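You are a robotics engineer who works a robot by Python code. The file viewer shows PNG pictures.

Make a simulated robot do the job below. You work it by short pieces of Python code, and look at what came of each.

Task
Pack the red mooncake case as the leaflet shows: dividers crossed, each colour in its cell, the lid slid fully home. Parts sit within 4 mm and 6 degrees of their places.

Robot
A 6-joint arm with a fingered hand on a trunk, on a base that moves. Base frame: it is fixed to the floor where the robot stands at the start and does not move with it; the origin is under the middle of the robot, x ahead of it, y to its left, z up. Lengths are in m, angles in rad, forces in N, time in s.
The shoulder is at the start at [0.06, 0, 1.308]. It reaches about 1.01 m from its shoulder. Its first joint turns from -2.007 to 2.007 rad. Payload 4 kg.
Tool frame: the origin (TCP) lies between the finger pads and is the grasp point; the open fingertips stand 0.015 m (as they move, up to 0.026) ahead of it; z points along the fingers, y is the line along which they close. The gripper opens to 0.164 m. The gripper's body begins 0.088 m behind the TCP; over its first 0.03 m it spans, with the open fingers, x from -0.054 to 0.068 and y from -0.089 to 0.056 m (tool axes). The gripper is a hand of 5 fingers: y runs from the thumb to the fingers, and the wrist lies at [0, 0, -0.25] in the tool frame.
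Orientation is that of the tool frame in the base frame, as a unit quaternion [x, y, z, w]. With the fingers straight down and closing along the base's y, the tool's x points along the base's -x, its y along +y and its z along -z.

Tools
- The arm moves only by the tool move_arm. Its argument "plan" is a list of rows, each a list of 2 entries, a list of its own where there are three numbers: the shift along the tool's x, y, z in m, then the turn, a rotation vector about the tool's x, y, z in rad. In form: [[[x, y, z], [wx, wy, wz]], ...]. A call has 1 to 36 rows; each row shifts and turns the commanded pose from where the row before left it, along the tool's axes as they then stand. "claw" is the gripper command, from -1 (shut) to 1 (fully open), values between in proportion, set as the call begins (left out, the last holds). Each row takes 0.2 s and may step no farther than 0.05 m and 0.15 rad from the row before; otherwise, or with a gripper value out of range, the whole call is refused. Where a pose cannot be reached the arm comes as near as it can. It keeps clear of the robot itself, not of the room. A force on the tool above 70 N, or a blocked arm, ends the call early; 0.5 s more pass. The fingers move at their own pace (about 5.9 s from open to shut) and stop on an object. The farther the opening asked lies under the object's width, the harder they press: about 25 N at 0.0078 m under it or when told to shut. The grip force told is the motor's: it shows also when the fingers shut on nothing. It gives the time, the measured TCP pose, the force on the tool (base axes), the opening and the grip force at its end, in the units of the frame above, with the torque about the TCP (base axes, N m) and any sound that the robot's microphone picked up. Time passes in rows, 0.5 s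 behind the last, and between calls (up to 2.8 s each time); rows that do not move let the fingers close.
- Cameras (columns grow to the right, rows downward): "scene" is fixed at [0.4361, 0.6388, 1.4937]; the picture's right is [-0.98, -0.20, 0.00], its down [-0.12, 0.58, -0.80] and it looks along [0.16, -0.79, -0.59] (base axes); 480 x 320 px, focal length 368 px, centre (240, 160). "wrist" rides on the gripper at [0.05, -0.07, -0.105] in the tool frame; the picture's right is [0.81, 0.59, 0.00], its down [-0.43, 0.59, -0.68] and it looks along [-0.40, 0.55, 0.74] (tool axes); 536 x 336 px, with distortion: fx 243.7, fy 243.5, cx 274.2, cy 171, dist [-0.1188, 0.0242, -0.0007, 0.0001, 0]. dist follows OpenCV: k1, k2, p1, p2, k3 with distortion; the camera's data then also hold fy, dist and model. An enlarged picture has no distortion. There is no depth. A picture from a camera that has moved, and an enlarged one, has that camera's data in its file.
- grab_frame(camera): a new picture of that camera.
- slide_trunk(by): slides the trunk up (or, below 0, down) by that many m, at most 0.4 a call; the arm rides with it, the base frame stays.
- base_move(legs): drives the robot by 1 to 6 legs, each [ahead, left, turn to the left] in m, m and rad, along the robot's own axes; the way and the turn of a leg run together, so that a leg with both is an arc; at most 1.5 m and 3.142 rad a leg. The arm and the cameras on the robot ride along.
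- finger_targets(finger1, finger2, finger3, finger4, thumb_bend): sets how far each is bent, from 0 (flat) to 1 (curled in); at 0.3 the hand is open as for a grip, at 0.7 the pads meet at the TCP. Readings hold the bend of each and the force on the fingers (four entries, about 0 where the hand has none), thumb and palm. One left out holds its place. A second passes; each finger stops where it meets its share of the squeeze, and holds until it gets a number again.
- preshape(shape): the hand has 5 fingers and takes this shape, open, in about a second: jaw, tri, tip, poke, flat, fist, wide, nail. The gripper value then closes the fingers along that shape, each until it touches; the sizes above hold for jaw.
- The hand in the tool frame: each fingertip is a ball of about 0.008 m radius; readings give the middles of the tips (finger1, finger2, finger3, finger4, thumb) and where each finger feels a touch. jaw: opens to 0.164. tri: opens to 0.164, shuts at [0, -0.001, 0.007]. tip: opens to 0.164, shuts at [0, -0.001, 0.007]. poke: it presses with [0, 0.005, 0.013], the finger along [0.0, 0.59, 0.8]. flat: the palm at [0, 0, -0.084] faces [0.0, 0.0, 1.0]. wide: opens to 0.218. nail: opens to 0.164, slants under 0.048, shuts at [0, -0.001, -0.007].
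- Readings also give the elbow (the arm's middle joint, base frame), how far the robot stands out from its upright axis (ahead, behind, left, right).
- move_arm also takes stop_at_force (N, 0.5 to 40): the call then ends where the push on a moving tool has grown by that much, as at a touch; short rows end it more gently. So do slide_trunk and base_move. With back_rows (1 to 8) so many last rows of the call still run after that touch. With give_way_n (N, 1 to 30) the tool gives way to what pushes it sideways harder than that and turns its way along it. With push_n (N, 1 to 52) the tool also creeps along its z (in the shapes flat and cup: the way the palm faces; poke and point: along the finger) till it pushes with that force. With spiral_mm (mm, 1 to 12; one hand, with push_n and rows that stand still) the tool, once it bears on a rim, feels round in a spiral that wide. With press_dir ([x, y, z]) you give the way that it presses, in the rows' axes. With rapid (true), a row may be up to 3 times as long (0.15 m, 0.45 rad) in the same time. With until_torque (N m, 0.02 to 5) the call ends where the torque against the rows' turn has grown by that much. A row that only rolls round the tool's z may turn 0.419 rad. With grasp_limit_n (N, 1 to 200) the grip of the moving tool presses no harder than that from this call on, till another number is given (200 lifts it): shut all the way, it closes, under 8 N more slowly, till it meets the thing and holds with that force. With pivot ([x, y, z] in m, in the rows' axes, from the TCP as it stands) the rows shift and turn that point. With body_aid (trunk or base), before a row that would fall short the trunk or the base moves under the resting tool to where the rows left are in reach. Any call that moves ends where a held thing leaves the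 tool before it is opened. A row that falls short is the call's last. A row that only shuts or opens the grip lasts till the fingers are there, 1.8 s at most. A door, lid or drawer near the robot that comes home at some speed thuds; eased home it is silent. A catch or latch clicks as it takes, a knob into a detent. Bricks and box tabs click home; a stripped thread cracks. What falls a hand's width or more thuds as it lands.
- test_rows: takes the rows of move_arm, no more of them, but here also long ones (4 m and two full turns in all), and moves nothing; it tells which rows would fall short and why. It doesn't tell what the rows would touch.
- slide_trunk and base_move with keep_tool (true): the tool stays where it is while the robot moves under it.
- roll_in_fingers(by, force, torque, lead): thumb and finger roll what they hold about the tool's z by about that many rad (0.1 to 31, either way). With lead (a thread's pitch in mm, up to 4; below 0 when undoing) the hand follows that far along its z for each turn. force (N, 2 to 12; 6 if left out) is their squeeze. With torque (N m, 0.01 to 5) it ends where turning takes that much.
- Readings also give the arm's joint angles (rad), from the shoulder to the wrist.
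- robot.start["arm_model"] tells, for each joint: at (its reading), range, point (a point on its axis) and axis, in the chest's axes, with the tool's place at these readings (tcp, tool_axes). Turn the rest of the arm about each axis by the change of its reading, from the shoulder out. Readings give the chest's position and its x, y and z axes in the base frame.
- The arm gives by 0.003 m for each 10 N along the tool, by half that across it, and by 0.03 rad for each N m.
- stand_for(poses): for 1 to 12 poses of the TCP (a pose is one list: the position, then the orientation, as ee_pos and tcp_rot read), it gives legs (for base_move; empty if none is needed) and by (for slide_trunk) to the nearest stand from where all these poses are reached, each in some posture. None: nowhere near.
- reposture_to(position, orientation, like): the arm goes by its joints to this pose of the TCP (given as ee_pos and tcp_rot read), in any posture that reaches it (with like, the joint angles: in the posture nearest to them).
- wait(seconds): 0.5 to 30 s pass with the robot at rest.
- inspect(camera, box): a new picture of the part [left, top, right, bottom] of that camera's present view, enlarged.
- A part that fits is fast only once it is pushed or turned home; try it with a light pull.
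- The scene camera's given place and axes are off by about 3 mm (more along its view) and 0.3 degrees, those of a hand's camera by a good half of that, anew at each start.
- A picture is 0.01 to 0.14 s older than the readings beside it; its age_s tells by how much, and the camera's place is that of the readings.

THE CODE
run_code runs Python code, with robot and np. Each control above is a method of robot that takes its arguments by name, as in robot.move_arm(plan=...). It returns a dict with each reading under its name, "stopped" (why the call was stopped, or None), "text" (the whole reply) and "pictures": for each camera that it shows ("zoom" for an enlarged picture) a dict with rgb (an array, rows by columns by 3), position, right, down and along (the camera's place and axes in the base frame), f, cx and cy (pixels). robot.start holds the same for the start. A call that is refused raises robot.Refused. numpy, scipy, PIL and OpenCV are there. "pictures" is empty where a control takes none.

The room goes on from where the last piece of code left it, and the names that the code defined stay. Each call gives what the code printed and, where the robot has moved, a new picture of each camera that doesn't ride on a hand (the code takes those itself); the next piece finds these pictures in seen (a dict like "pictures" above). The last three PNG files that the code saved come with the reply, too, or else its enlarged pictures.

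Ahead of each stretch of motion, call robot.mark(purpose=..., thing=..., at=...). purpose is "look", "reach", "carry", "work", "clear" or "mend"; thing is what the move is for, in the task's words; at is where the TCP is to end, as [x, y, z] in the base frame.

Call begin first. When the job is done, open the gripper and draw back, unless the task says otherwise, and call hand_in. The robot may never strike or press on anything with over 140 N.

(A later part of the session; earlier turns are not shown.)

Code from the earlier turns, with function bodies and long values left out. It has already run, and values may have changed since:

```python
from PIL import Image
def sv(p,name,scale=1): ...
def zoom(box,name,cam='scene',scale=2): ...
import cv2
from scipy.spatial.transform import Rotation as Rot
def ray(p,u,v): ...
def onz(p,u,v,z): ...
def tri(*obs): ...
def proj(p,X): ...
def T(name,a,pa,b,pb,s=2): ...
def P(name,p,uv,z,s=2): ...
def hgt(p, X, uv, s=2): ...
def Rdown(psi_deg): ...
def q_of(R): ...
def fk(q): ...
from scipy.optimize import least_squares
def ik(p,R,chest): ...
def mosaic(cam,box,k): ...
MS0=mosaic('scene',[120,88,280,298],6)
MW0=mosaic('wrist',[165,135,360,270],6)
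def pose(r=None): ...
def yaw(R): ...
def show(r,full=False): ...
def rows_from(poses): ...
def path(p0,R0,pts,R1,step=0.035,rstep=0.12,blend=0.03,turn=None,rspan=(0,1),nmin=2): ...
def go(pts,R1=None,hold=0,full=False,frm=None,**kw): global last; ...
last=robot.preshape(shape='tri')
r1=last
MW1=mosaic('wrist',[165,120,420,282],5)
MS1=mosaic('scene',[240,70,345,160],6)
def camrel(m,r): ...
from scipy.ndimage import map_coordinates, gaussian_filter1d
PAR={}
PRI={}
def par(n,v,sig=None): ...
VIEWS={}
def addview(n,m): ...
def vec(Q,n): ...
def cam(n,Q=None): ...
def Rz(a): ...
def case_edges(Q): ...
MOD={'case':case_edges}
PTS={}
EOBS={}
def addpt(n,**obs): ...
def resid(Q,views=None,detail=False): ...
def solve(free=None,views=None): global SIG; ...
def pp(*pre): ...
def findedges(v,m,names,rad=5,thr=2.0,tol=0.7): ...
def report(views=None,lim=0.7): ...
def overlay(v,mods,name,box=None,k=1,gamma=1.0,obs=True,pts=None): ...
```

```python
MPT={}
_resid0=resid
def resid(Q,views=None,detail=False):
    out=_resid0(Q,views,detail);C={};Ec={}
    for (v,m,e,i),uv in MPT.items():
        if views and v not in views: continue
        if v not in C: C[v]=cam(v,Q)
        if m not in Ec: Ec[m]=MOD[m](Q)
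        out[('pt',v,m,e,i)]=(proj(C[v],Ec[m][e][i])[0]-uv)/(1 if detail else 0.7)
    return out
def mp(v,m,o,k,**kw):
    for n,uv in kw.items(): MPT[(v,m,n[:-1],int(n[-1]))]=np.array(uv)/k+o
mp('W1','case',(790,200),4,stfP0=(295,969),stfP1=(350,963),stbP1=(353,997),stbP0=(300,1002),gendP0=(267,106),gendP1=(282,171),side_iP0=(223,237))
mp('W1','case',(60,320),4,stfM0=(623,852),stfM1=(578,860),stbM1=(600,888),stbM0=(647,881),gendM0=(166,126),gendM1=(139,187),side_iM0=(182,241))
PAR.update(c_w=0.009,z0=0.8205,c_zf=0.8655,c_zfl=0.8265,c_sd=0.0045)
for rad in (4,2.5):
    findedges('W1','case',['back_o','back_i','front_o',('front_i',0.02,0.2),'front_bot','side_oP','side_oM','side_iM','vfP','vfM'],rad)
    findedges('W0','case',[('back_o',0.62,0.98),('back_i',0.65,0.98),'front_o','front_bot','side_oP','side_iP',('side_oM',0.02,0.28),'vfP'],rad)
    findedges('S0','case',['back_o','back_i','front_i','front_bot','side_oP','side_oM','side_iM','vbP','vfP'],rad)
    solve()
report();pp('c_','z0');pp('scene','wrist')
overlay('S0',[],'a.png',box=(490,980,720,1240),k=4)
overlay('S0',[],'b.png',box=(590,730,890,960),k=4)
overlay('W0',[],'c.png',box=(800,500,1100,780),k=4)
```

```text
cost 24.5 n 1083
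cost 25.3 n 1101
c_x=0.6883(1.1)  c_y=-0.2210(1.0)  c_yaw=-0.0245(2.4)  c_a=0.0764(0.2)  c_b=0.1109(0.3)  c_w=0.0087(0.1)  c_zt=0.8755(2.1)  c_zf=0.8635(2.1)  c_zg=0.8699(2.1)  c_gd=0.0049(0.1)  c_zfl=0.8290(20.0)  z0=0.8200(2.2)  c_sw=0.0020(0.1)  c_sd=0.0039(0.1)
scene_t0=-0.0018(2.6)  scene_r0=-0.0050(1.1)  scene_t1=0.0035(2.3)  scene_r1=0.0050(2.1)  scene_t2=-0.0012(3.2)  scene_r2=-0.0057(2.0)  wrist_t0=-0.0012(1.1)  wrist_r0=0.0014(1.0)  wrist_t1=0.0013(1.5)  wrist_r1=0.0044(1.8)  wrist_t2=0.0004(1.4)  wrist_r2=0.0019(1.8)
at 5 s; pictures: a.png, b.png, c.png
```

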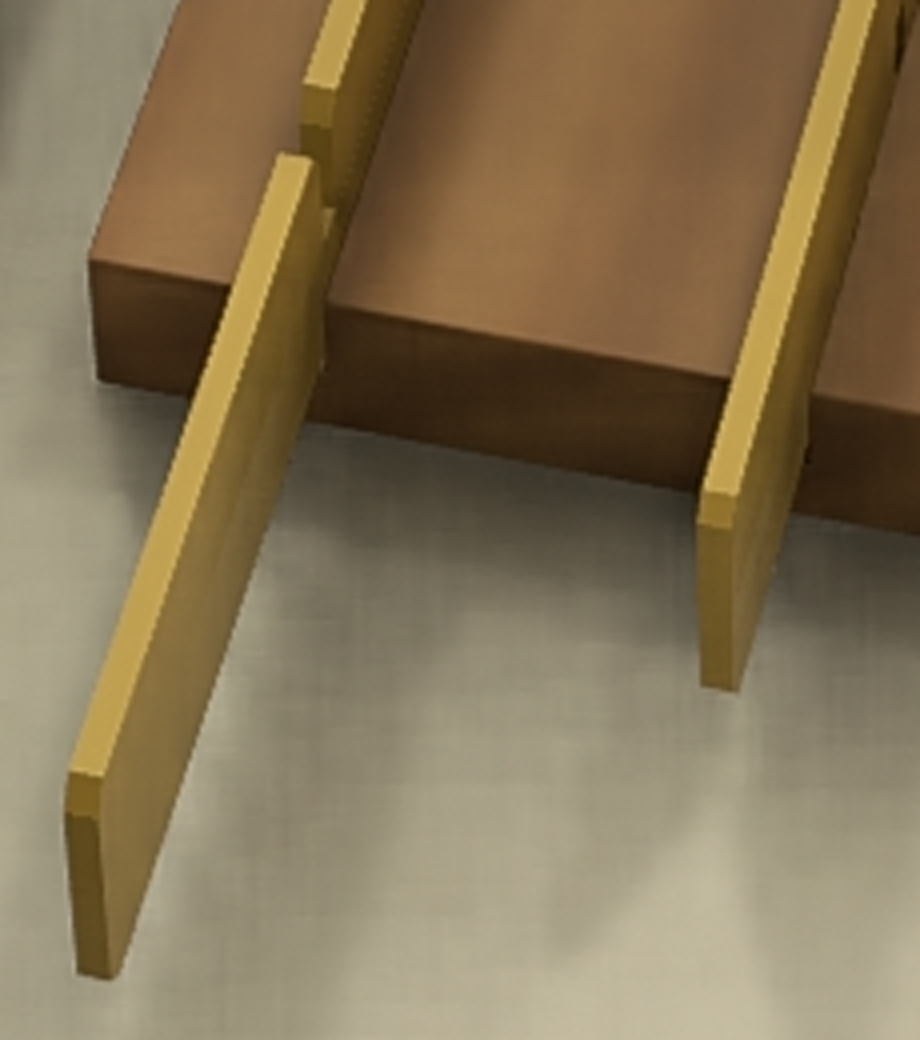

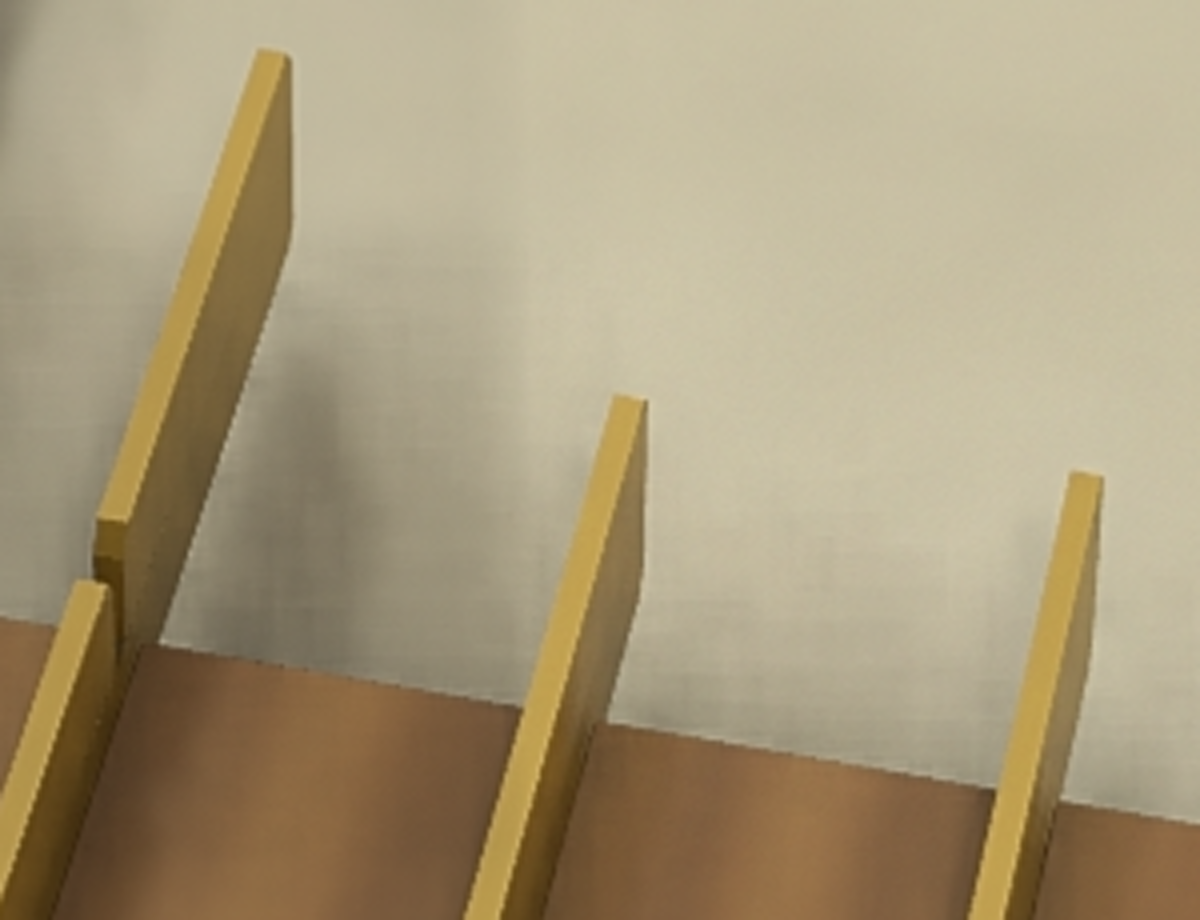

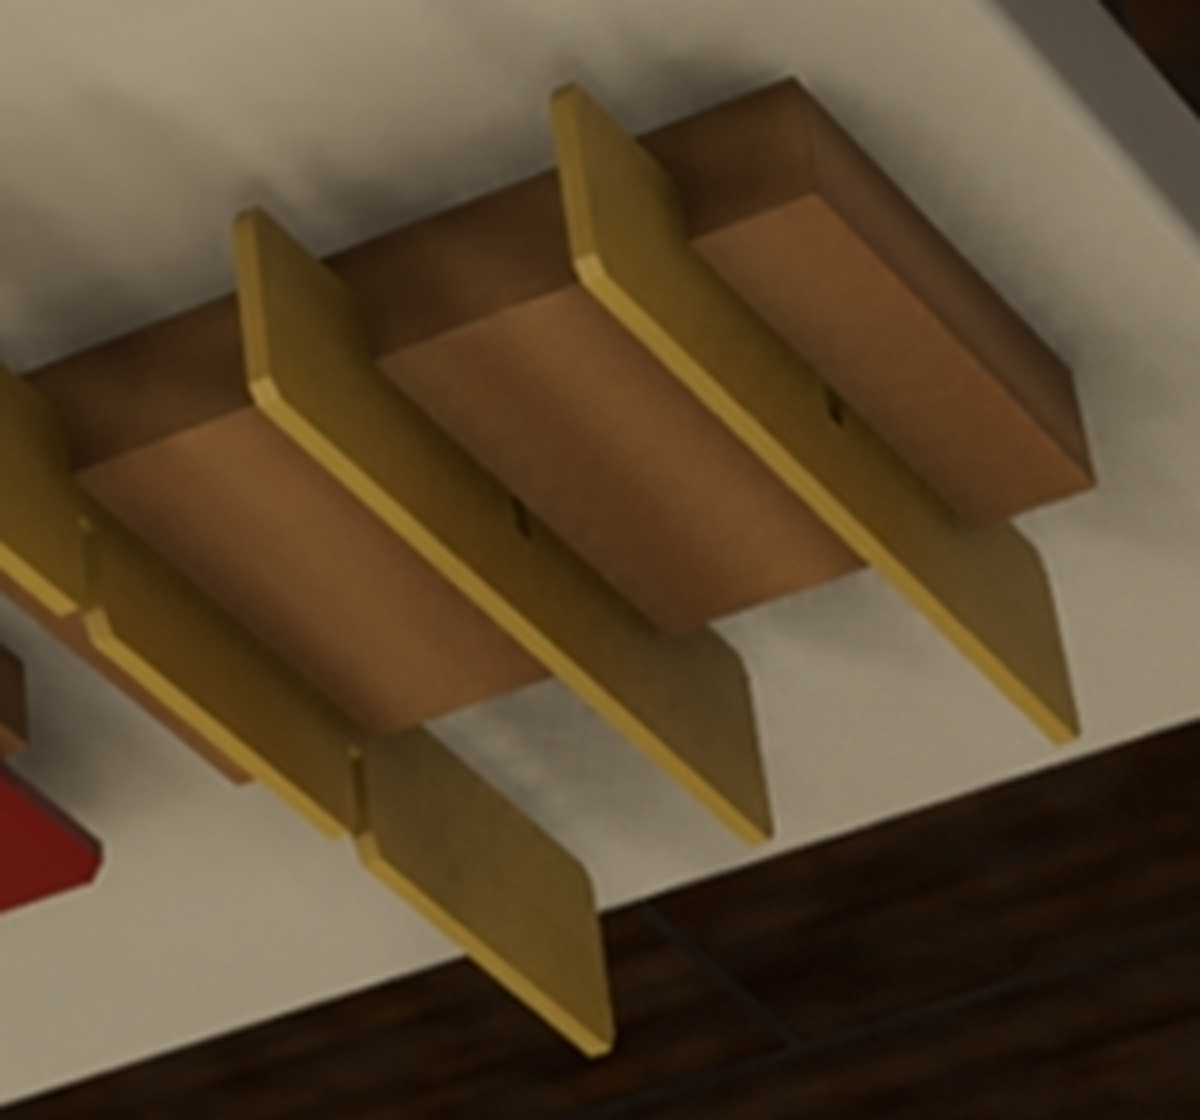

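```python
for n,v in dict(d_L=0.105,d_S=0.0665,d_h=0.030,d_t=0.0015,d_ch=0.0025,d_n=0.0345,d_nw=0.002).items(): par(n,v,0.004)
def objpose(Q,n): return vec(Q,n+'_p'),Rz(Q[n+'_r2'])@Rot.from_rotvec([Q[n+'_r0'],Q[n+'_r1'],0]).as_matrix()
def adddiv(n,kind,p,yw,level=False):
    for i in range(3): par(f'{n}_p{i}',p[i],0.02)
    par(n+'_r0',0,1e-4 if level else 0.1);par(n+'_r1',0,0.03 if level else 0.1);par(n+'_r2',yw,0.1)
    def f(Q):
        l,h,t,ch,nn,nw=Q['d_'+kind],Q['d_h'],Q['d_t'],Q['d_ch'],Q['d_n'],Q['d_nw'];E={}
        for s,a in((-1,'f'),(1,'b')):
            E['top'+a]=[(s*t,-l+ch,0),(s*t,l-ch,0)];E['bot'+a]=[(s*t,-l+ch,-h),(s*t,l-ch,-h)]
            for u,b in((1,'P'),(-1,'M')):
                E['end'+b+a]=[(s*t,u*l,-ch),(s*t,u*l,-h+ch)]
                if kind=='L':
                    E['no'+b+a]=[(s*t,u*(nn+nw),-ch),(s*t,u*(nn+nw),-h/2)];E['ni'+b+a]=[(s*t,u*(nn-nw),-ch),(s*t,u*(nn-nw),-h/2)]
                else: E['n'+b+a]=[(s*t,u*nw,-h/2),(s*t,u*nw,-h+ch)]
        o,R=objpose(Q,n);return {k:np.array(v)@R.T+o for k,v in E.items()}
    MOD[n]=f
adddiv('L0','L',[0.589,0.12,0.856],-0.012,True);adddiv('B0','S',[0.544,0.12,0.856],-0.012,True);adddiv('A0','S',[0.499,0.12,0.856],-0.012,True)
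mp('S0','L0',(490,980),4,topb1=(70,771),topf1=(104,775),endPb0=(64,812),endPf0=(99,816),endPb1=(79,975),endPf1=(114,980),niPb0=(301,122),niPf0=(333,126))
mp('S0','B0',(490,980),4,topb1=(703,488),topf1=(737,493),endPb0=(697,524),endPf0=(732,529),endPb1=(703,686),endPf1=(738,692))
mp('S0','L0',(590,730),4,topb0=(259,48),topf0=(289,53),noMb0=(93,555),noMf0=(124,559))
mp('S0','B0',(590,730),4,topb0=(615,395),topf0=(647,399));mp('S0','A0',(590,730),4,topb0=(1071,471),topf0=(1104,476))
mp('W0','A0',(800,500),4,topb1=(1064,745),topf1=(1081,737),endMb0=(574,264),endMf0=(596,255))
mp('W0','B0',(800,500),4,topb1=(757,846),topf1=(774,838),endMb0=(249,387),endMf0=(270,378))
mp('W0','L0',(800,500),4,topb1=(597,1058),topf1=(614,1049))
solve()
for m in('A0','B0'):
    findedges('S0',m,['topb','topf'],2.5);findedges('W0',m,['topb'],2)
findedges('S0','L0',['topb','topf',('botf',0.02,0.27,0.78,0.98)],2.5);findedges('W0','L0',[('topb',0.2,0.98),('botf',0.75,0.97),'endPf'],2)
findedges('W0','A0',['endPf'],2);findedges('W0','B0',['endPf'],2)
solve();report();pp('d_');pp('L0');pp('B0');pp('A0');pp('c_','z0');pp('scene','wrist')
# check the scene camera against the fingertips
def withcal(m,Q=None):
    Q=Q or PAR;c=m['cam'];Rc=np.stack([m['right'],m['down'],m['along']],1);R=Rc@Rot.from_rotvec(vec(Q,c+'_r')).as_matrix()
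    return dict(m,position=m['position']+Rc@vec(Q,c+'_t'),right=R[:,0],down=R[:,1],along=R[:,2])
p,R=pose(r1);tips=p+np.array(r1['fingertips'])@R.T
overlay(withcal(MS1),[],'a.png',k=2,pts=tips)
```

```text
cost 34.1 n 1190
cost 45.8 n 1650
d_L=0.1055(0.4)  d_S=0.0668(0.2)  d_h=0.0276(0.3)  d_t=0.0015(0.0)  d_ch=0.0021(0.1)  d_n=0.0344(0.2)  d_nw=0.0014(0.2)
L0_p0=0.5875(1.4)  L0_p1=0.1198(1.7)  L0_p2=0.8559(2.1)  L0_r0=-0.0000(0.1)  L0_r1=0.0009(4.8)  L0_r2=-0.0145(2.4)
B0_p0=0.5426(1.4)  B0_p1=0.1203(1.7)  B0_p2=0.8560(2.1)  B0_r0=-0.0000(0.1)  B0_r1=0.0045(7.4)  B0_r2=-0.0151(2.6)
A0_p0=0.4976(1.4)  A0_p1=0.1211(1.7)  A0_p2=0.8560(2.1)  A0_r0=-0.0000(0.1)  A0_r1=-0.0084(12.6)  A0_r2=-0.0141(2.7)
c_x=0.6884(1.1)  c_y=-0.2211(1.0)  c_yaw=-0.0249(2.4)  c_a=0.0764(0.2)  c_b=0.1109(0.3)  c_w=0.0087(0.1)  c_zt=0.8755(2.0)  c_zf=0.8635(2.1)  c_zg=0.8699(2.0)  c_gd=0.0049(0.1)  c_zfl=0.8290(20.0)  z0=0.8200(2.1)  c_sw=0.0020(0.1)  c_sd=0.0039(0.1)
scene_t0=-0.0012(2.5)  scene_r0=-0.0056(1.1)  scene_t1=0.0029(2.2)  scene_r1=0.0044(2.0)  scene_t2=-0.0017(3.2)  scene_r2=-0.0049(1.9)  wrist_t0=-0.0013(1.1)  wrist_r0=0.0010(1.0)  wrist_t1=0.0012(1.5)  wrist_r1=0.0044(1.8)  wrist_t2=0.0005(1.4)  wrist_r2=0.0024(1.8)
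at 5 s; pictures: a.png
```

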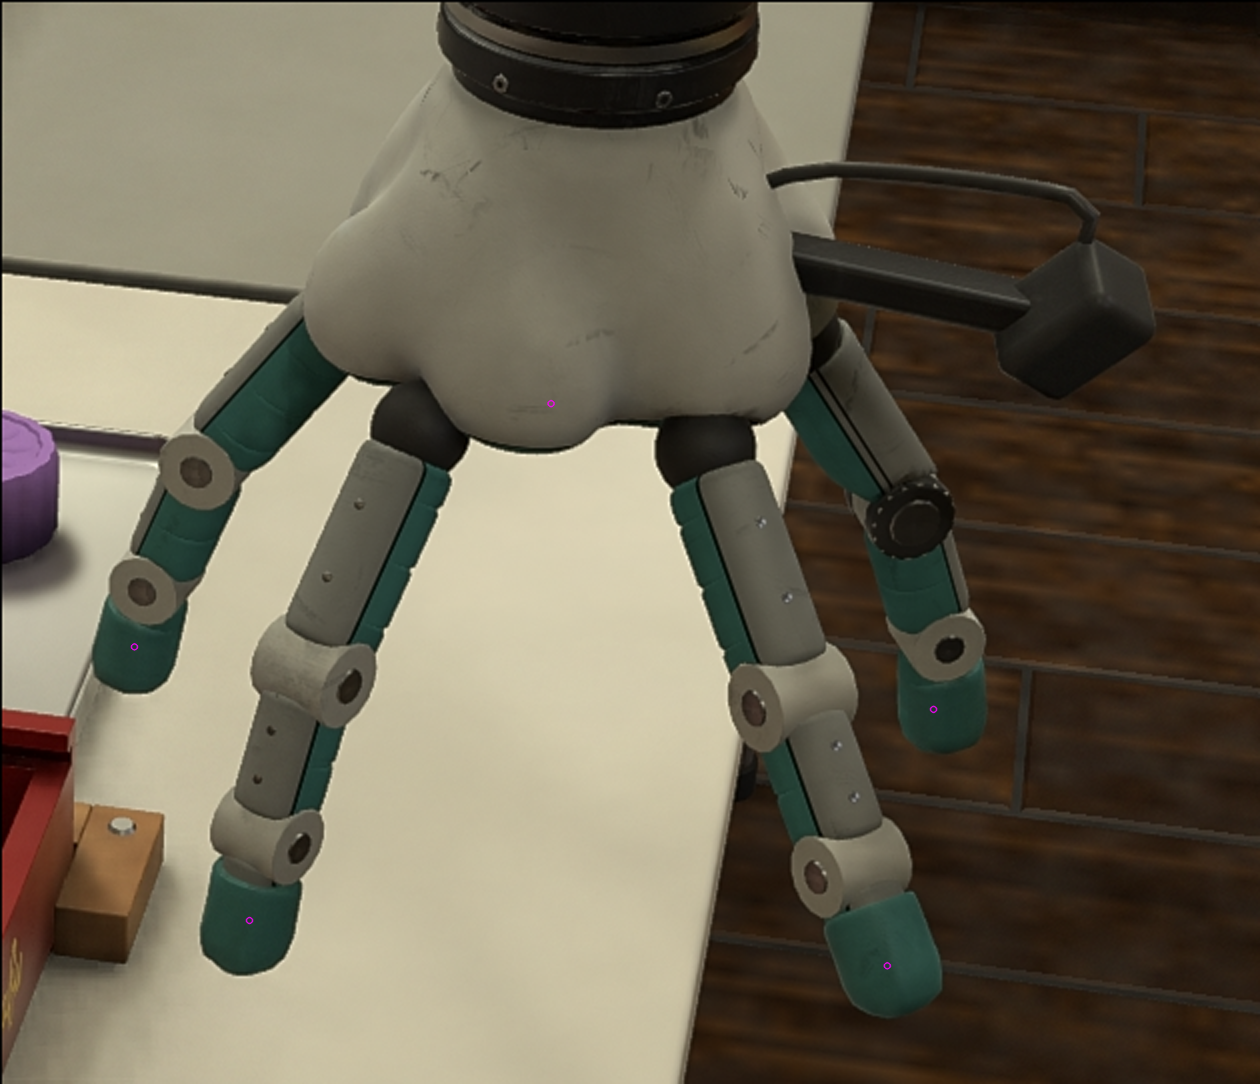

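```python
CT0=np.array([0.0505,-0.0696,-0.1045]);CR0=camrel(MW0,robot.start)[1]
def campose(m):
    Rc=np.stack([m['right'],m['down'],m['along']],1);R=Rot.from_matrix(Rc@CR0.T).as_matrix();return m['position']-R@CT0,R
def fkpose(r):
    a,B,_=fk(r['joint angles']);C=np.array(r['chest axes']).T;return np.array(r['chest position'])+C@a,C@B
def cmp(r,m):
    for n,(p,R) in dict(read=pose(r),cam=campose(m),fk=fkpose(r)).items(): print('   ',n,p,'psi %.2f'%yaw(R),R[:,2])
cmp(robot.start,MW0);cmp(r1,MW1)
p0=(pose()[0]+campose(MW1)[0]+fkpose(r1)[0])/3
R0=Rot.from_matrix([pose()[1],campose(MW1)[1],fkpose(r1)[1]]).mean().as_matrix()
r=go([[0.5885,0.1198,0.93],[0.5885,0.1198,0.893]],Rdown(-0.83),frm=(p0,R0),claw=-0.72,step=0.02,full=True)
w=robot.grab_frame(camera='wrist')['pictures']['wrist']; sv(w,'a.png',2); cmp(r,w)
```

```text
read [ 0.2947 -0.4262  1.1515] psi 90.00 [ 0.  0. -1.]
    cam [ 0.2958 -0.4266  1.1514] psi 90.00 [-0. -0. -1.]
    fk [ 0.2944 -0.4249  1.1517] psi 90.02 [-0.0002  0.0003 -1.    ]
    read [ 0.4803 -0.1518  1.0014] psi 21.92 [-0.0005  0.0028 -1.    ]
    cam [ 0.4794 -0.1505  0.9997] psi 22.05 [ 0.0006  0.0014 -1.    ]
    fk [ 0.4804 -0.1502  1.0008] psi 22.08 [-0.0007  0.0006 -1.    ]
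t 9.0 p [0.5898 0.1212 0.891 ] psi -0.65 zax [ 0.0056 -0.0029 -1.    ] F [-0.2, -0.4, 0.5] T [-0.01, -0.01, 0.01] gap 0.0228 ff 0.1 stopped None
  bend [0.0, 0.64, 0.64, 0.0, 0.64] forces [0.1, 0.0, 0.0, 0.0, 0.0, 0.0] 
  tips [[0.1111, -0.0361, -0.0089], [0.0123, 0.016, 0.0073], [-0.0116, 0.0163, 0.0056], [-0.1112, -0.0366, -0.0089], [0.0002, -0.0199, 0.0075]] 
  q [-0.225, 0.96, 0.0, 1.677, -0.009, 0.499, 0.244]
  extra {"joints allow a turn about the tool's z of": [2.618, -3.142]}
    read [0.5898 0.1212 0.891 ] psi -0.65 [ 0.0056 -0.0029 -1.    ]
    cam [0.5902 0.1228 0.8907] psi -0.65 [ 0.0064 -0.0023 -1.    ]
    fk [0.5901 0.1218 0.8924] psi -0.63 [ 0.0051 -0.0049 -1.    ]
at 9 s; pictures: scene, a.png
```

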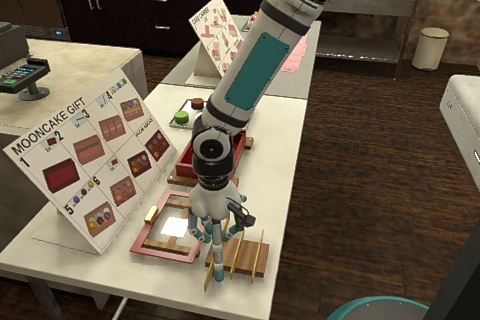

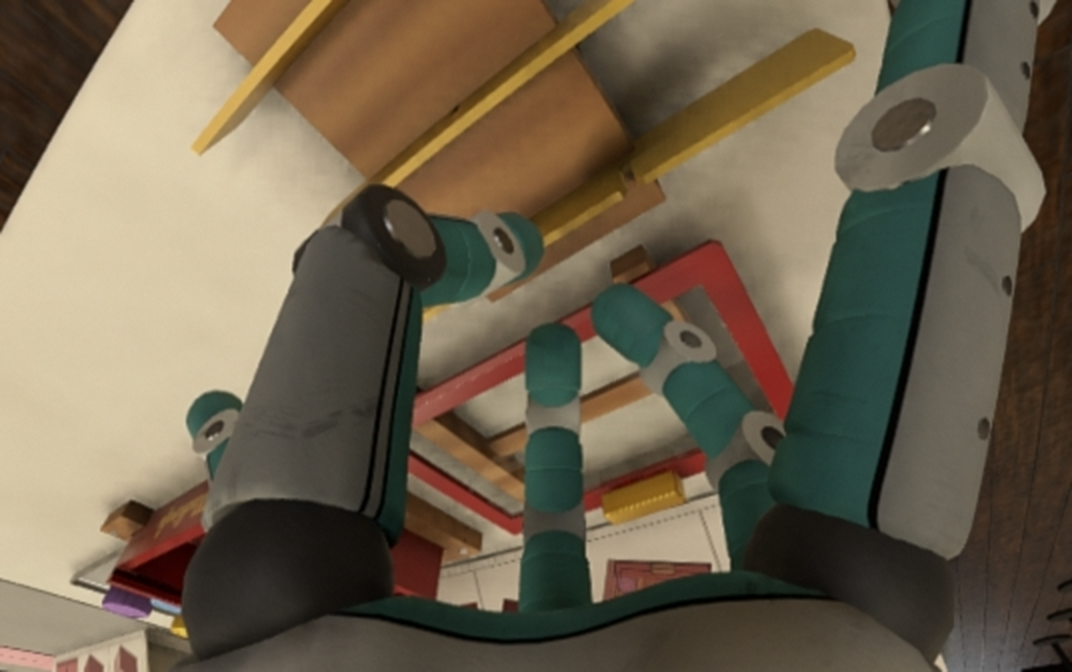

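```python
r2=last
MW2=mosaic('wrist',[80,0,440,280],3.5); print(MW2['rgb'].shape)
MS2=mosaic('scene',[170,190,275,295],6)
addview('W2',MW2)
overlay('W2',['L0','A0','B0'],'a.png')
sv(MS2,'b.png',1.5)
```

```text
(1104, 1467, 3)
at 9 s; pictures: a.png, b.png
```

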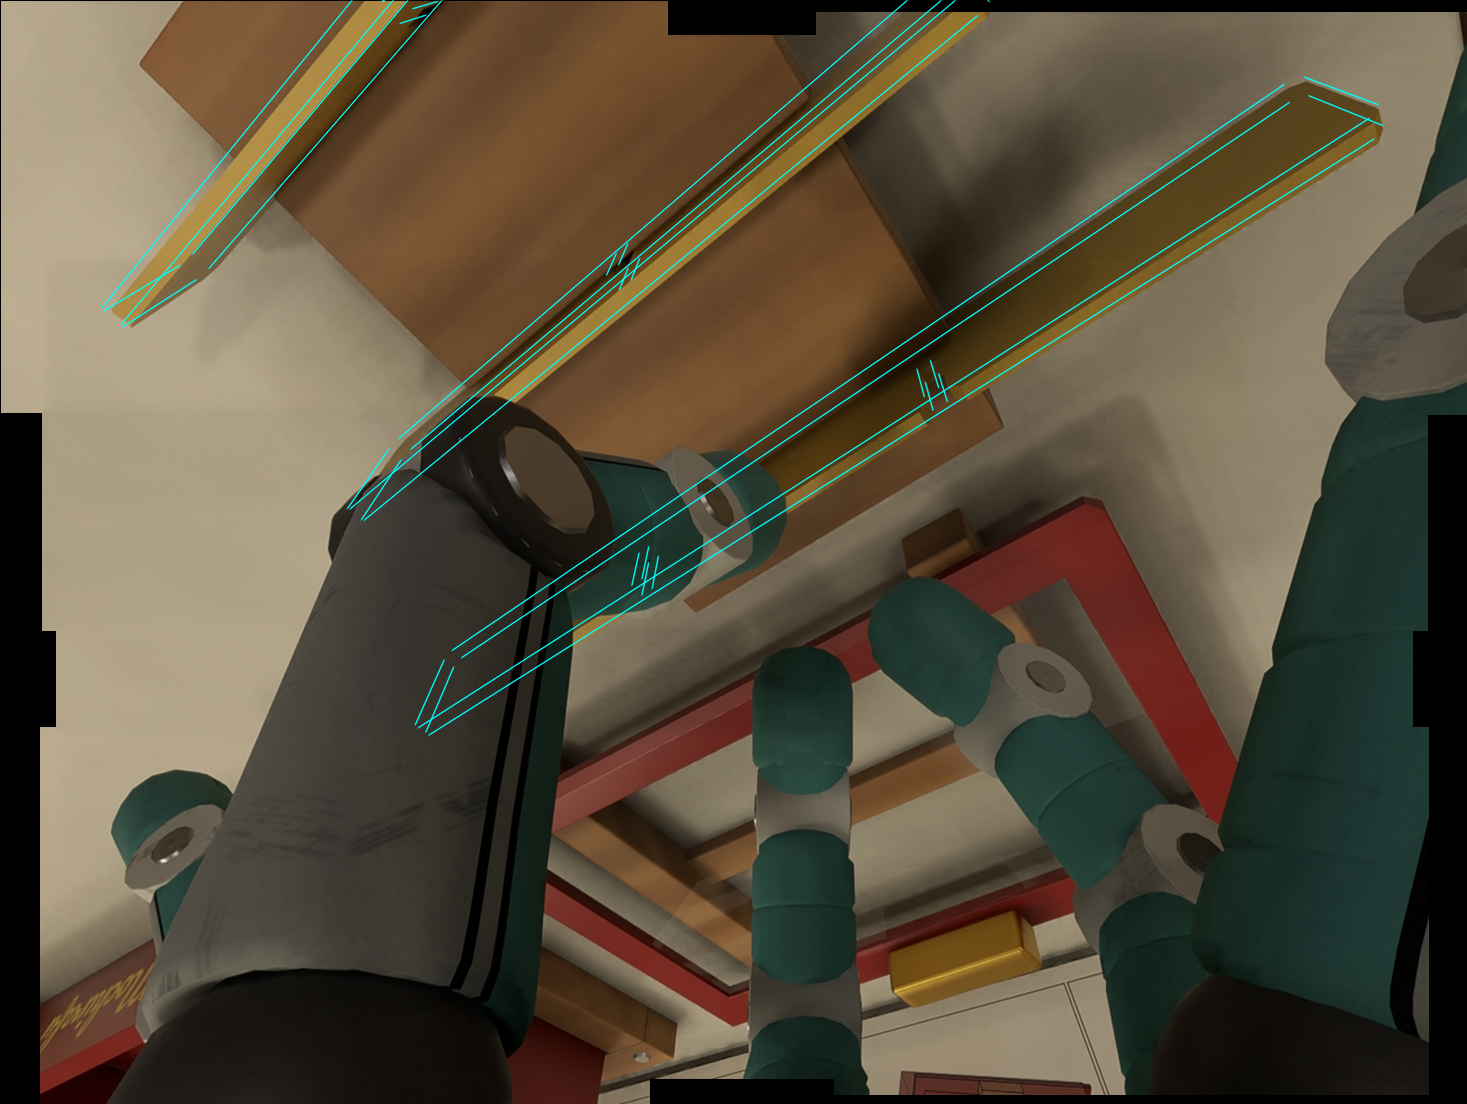

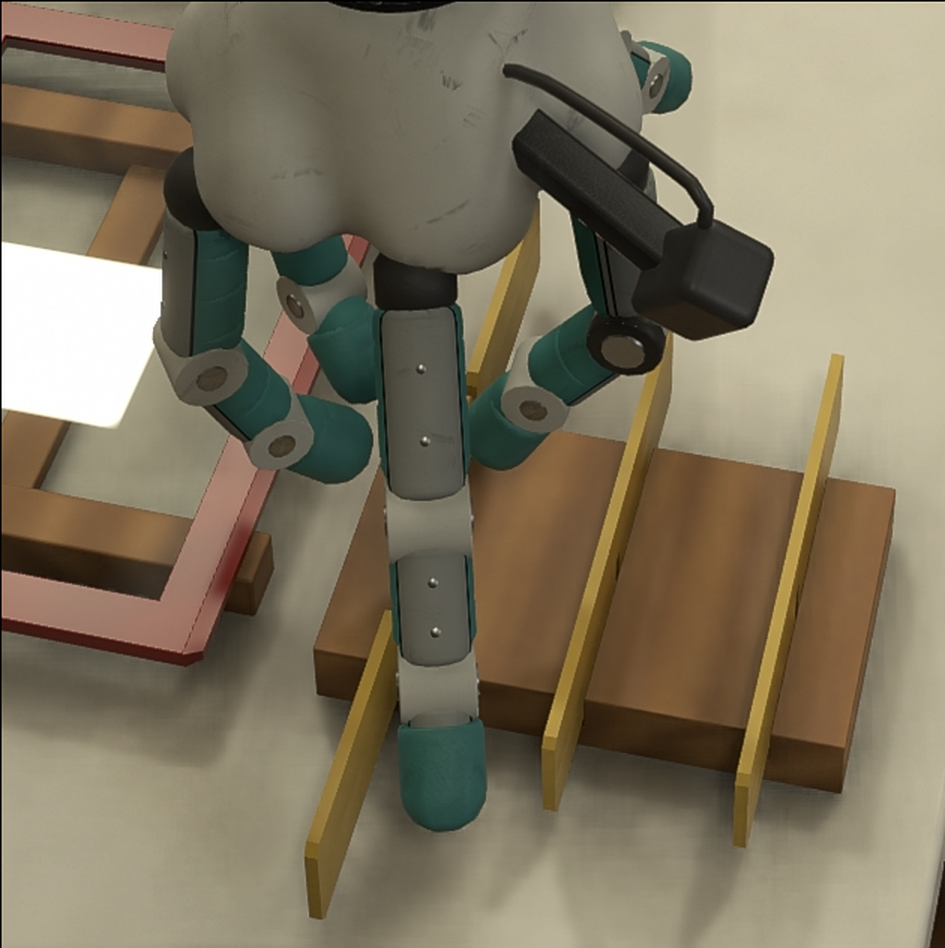

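```python
addview('S2',MS2)
addpt('rmm',W2=(139,65));addpt('rpp',W2=(1004,427),S0=(512.3,1044.5));addpt('rpm',W2=(696,613),S0=(570.5,881.5))
addpt('lpm',W2=(734,1026));addpt('scb',W2=(641.5,1058))
addpt('tPIP',S2=(623/1.5,352/1.5),W2=(546,480));addpt('tDIP',S2=(533/1.5,410/1.5),W2=(714,505));addpt('f2DIP',S2=(282/1.5,446/1.5),W2=(1044,676))
solve()
for rad in(4,2):
    findedges('W2','L0',[('topb',0.52,0.63,0.7,0.98),('topf',0.52,0.63,0.7,0.98),('botf',0.8,0.98),'endPf'],rad)
    findedges('W2','B0',[('topb',0.3,0.95),('topf',0.3,0.95)],rad)
    findedges('W2','A0',[('topb',0.02,0.45),('topf',0.02,0.45),'endMb'],rad)
    solve()
report();pp('d_');pp('L0');pp('B0');pp('A0');pp('c_','z0');pp('scene','wrist');pp('W')
def meanpose(r,m=None):
    ps=[pose(r),fkpose(r)]+([campose(m)] if m is not None else [])
    return np.mean([p for p,_ in ps],0),Rot.from_matrix([R for _,R in ps]).mean().as_matrix()
p,R=meanpose(r2,MW2);print(p)
for n in('tPIP','tDIP','f2DIP'): print(n,R.T@(vec(PAR,'p_'+n)-p))
```

```text
cost 46.4 n 1682
  none: W2 L0 endPf
cost 47.9 n 2081
  none: W2 L0 endPf
cost 47.9 n 2080
d_L=0.1056(0.3)  d_S=0.0669(0.2)  d_h=0.0276(0.2)  d_t=0.0015(0.0)  d_ch=0.0021(0.1)  d_n=0.0344(0.2)  d_nw=0.0014(0.2)
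L0_p0=0.5883(1.1)  L0_p1=0.1203(1.2)  L0_p2=0.8556(1.9)  L0_r0=-0.0000(0.1)  L0_r1=0.0021(4.0)  L0_r2=-0.0154(2.1)
B0_p0=0.5433(1.1)  B0_p1=0.1209(1.2)  B0_p2=0.8556(1.9)  B0_r0=-0.0000(0.1)  B0_r1=0.0030(6.8)  B0_r2=-0.0157(2.2)
A0_p0=0.4983(1.1)  A0_p1=0.1217(1.2)  A0_p2=0.8555(1.9)  A0_r0=-0.0000(0.1)  A0_r1=-0.0008(4.2)  A0_r2=-0.0150(2.2)
c_x=0.6890(0.8)  c_y=-0.2211(0.7)  c_yaw=-0.0255(2.1)  c_a=0.0765(0.2)  c_b=0.1110(0.3)  c_w=0.0087(0.1)  c_zt=0.8752(1.9)  c_zf=0.8631(1.9)  c_zg=0.8696(1.9)  c_gd=0.0049(0.1)  c_zfl=0.8290(20.0)  z0=0.8196(1.9)  c_sw=0.0020(0.1)  c_sd=0.0040(0.1)
scene_t0=-0.0023(2.1)  scene_r0=-0.0055(0.9)  scene_t1=0.0033(1.8)  scene_r1=0.0049(1.8)  scene_t2=-0.0028(2.6)  scene_r2=-0.0043(1.7)  wrist_t0=-0.0012(1.1)  wrist_r0=0.0008(0.9)  wrist_t1=0.0012(1.5)  wrist_r1=0.0040(1.6)  wrist_t2=0.0005(1.4)  wrist_r2=0.0027(1.6)
W0_t0=0.0001(0.7)  W0_r0=0.0000(0.8)  W0_t1=0.0000(0.6)  W0_r1=0.0007(0.9)  W0_t2=0.0000(0.6)  W0_r2=0.0004(0.8)  W1_t0=0.0000(0.5)  W1_r0=0.0001(0.8)  W1_t1=0.0002(0.5)  W1_r1=-0.0002(0.9)  W1_t2=0.0001(0.5)  W1_r2=0.0002(0.8)  W2_t0=-0.0003(0.6)  W2_r0=-0.0001(0.9)  W2_t1=-0.0001(0.6)  W2_r1=-0.0001(0.9)  W2_t2=-0.0001(0.5)  W2_r2=-0.0003(0.8)
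[0.59   0.1219 0.8914]
tPIP [ 0.0088 -0.0512 -0.0354]
tDIP [ 0.0084 -0.0296 -0.0103]
f2DIP [ 0.0288  0.0255 -0.0065]
at 9 s; pictures: none, as the robot has not moved
```

```python
r=go([0.5893,0.1203,0.856],Rdown(-0.88),frm=meanpose(r2,MW2),step=0.012,full=True)
w=robot.grab_frame(camera='wrist')['pictures']['wrist']; sv(w,'a.png',2); cmp(r,w)
z=zoom([180,215,265,285],'b.png')
```

```text
t 10.4 p [0.589  0.1195 0.8548] psi -1.30 zax [ 0.0028 -0.0029 -1.    ] F [-0.1, -0.2, 0.1] T [-0.01, -0.01, 0.01] gap 0.0228 ff 0.0 stopped None
  bend [0.0, 0.64, 0.64, 0.0, 0.64] forces [0.1, 0.0, 0.1, 0.0, 0.0, 0.0] 
  tips [[0.1119, -0.036, -0.0101], [0.0123, 0.016, 0.0073], [-0.0116, 0.0163, 0.0056], [-0.1114, -0.0362, -0.0105], [0.0002, -0.0199, 0.0075]] 
  q [-0.223, 1.04, 0.0, 1.637, -0.01, 0.461, 0.253]
  extra {"joints allow a turn about the tool's z of": [2.793, -3.142]}
    read [0.589  0.1195 0.8548] psi -1.30 [ 0.0028 -0.0029 -1.    ]
    cam [0.5887 0.1203 0.856 ] psi -1.12 [ 0.0027 -0.0042 -1.    ]
    fk [0.589  0.1203 0.858 ] psi -1.20 [ 0.0031 -0.0056 -1.    ]
at 10 s; pictures: scene, a.png, b.png
```

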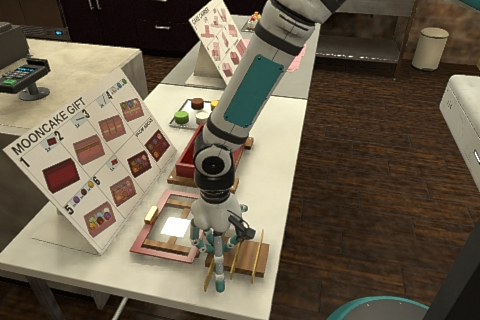

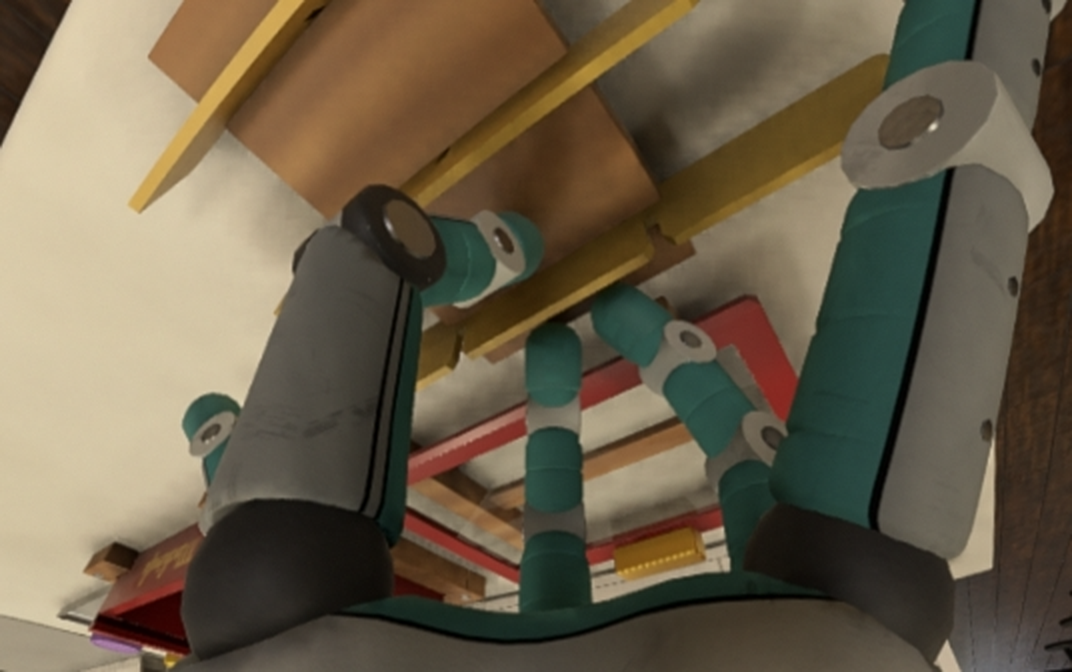

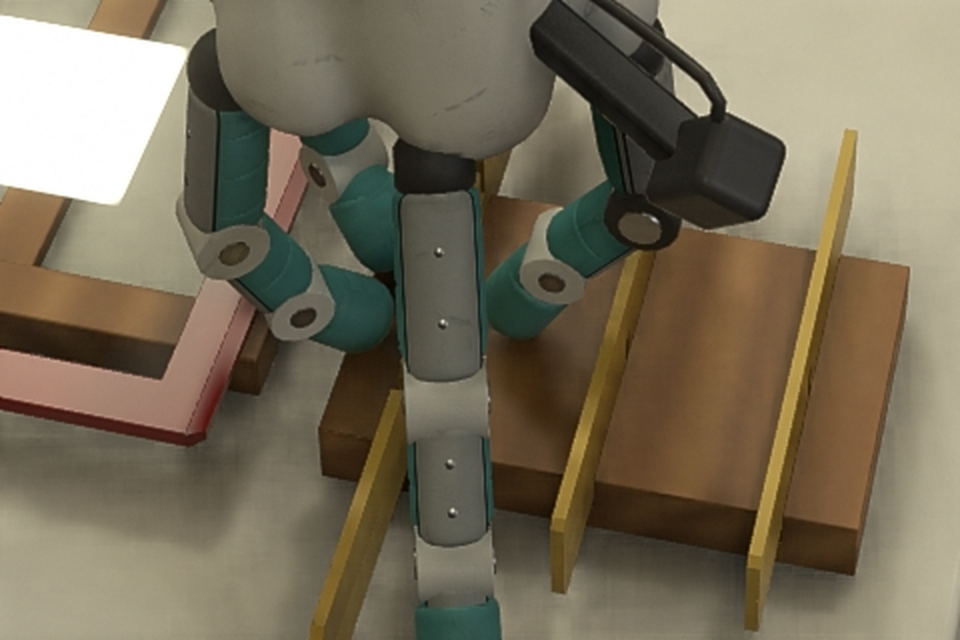

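```python
r3=last
MW3=mosaic('wrist',[55,0,440,215],3); addview('W3',MW3)
Z=[[0,0,0],[0,0,0]]
last=robot.move_arm(plan=[Z],claw=-1);show(last,True)
w=robot.grab_frame(camera='wrist')['pictures']['wrist']; sv(w,'a.png',2); cmp(last,w)
z=zoom([210,95,350,200],'b.png','wrist')
```

```text
t 12.1 p [0.5887 0.1195 0.8547] psi -1.30 zax [ 0.0028 -0.0029 -1.    ] F [0.0, 0.2, 0.7] T [-0.02, 0.0, -0.02] gap 0.0 ff 25.4 stopped None
  bend [0.13, 0.69, 0.69, 0.14, 0.72] forces [0.1, 19.3, 19.5, 0.0, 25.3, 0.0] 
  tips [[0.1036, -0.0336, -0.003], [0.0061, 0.0072, 0.0072], [-0.0063, 0.0075, 0.0074], [-0.1041, -0.0341, -0.0026], [-0.0005, -0.0048, 0.0049]] 
  q [-0.223, 1.04, 0.0, 1.639, -0.01, 0.459, 0.253]
  extra {'mean force': [0.08, -0.15, 0.39], 'touch': [None, [0.0043, 0.0036, 0.0063], [-0.0042, 0.0038, 0.0072], None, [0.0005, -0.0011, 0.0055]], "joints allow a turn about the tool's z of": [2.793, -3.142]}
    read [0.5887 0.1195 0.8547] psi -1.30 [ 0.0028 -0.0029 -1.    ]
    cam [0.5885 0.1204 0.856 ] psi -1.10 [ 0.0026 -0.0041 -1.    ]
    fk [0.5882 0.1201 0.8577] psi -1.20 [ 0.0032 -0.0056 -1.    ]
at 13 s; pictures: scene, a.png, b.png
```

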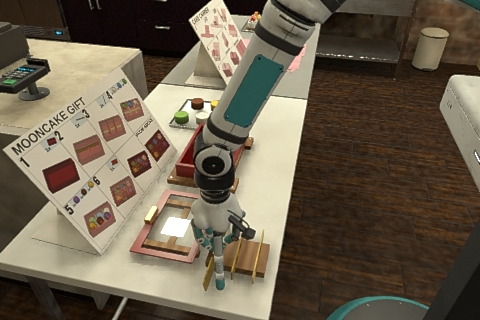

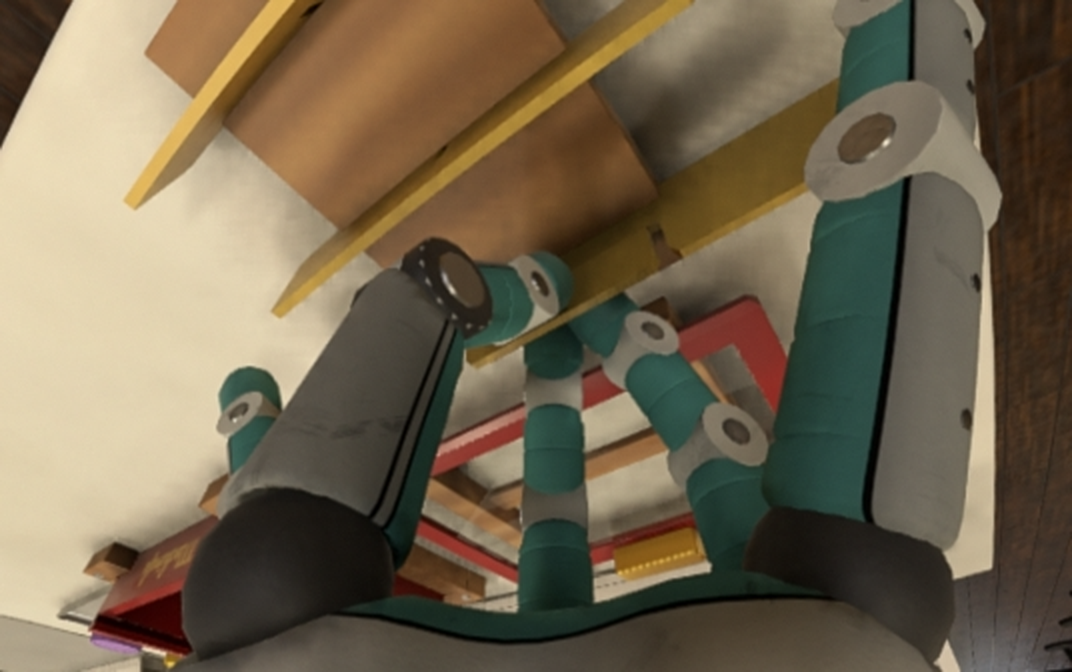

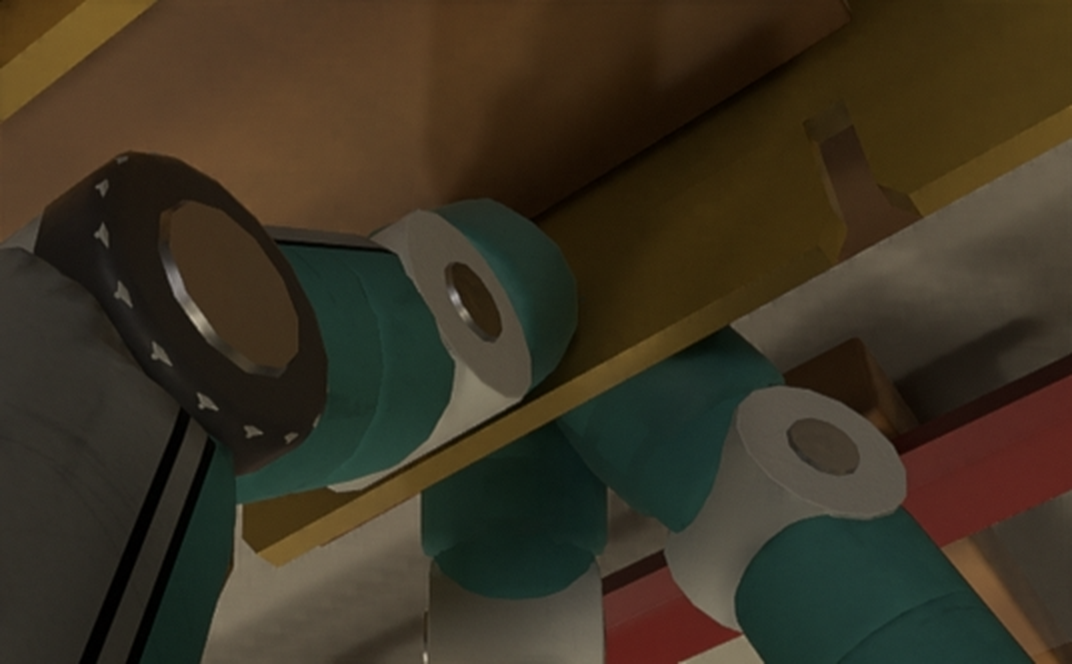

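```python
r4=last
MW4=mosaic('wrist',[55,0,440,215],3); addview('W4',MW4)
MS4=mosaic('scene',[190,240,270,295],6); addview('S4',MS4)
overlay('W3',['L0','A0','B0'],'a.png');overlay('W4',['L0','A0','B0'],'b.png');overlay('S4',['L0','A0','B0'],'c.png',k=2.5)
```

```text
at 13 s; pictures: a.png, b.png, c.png
```

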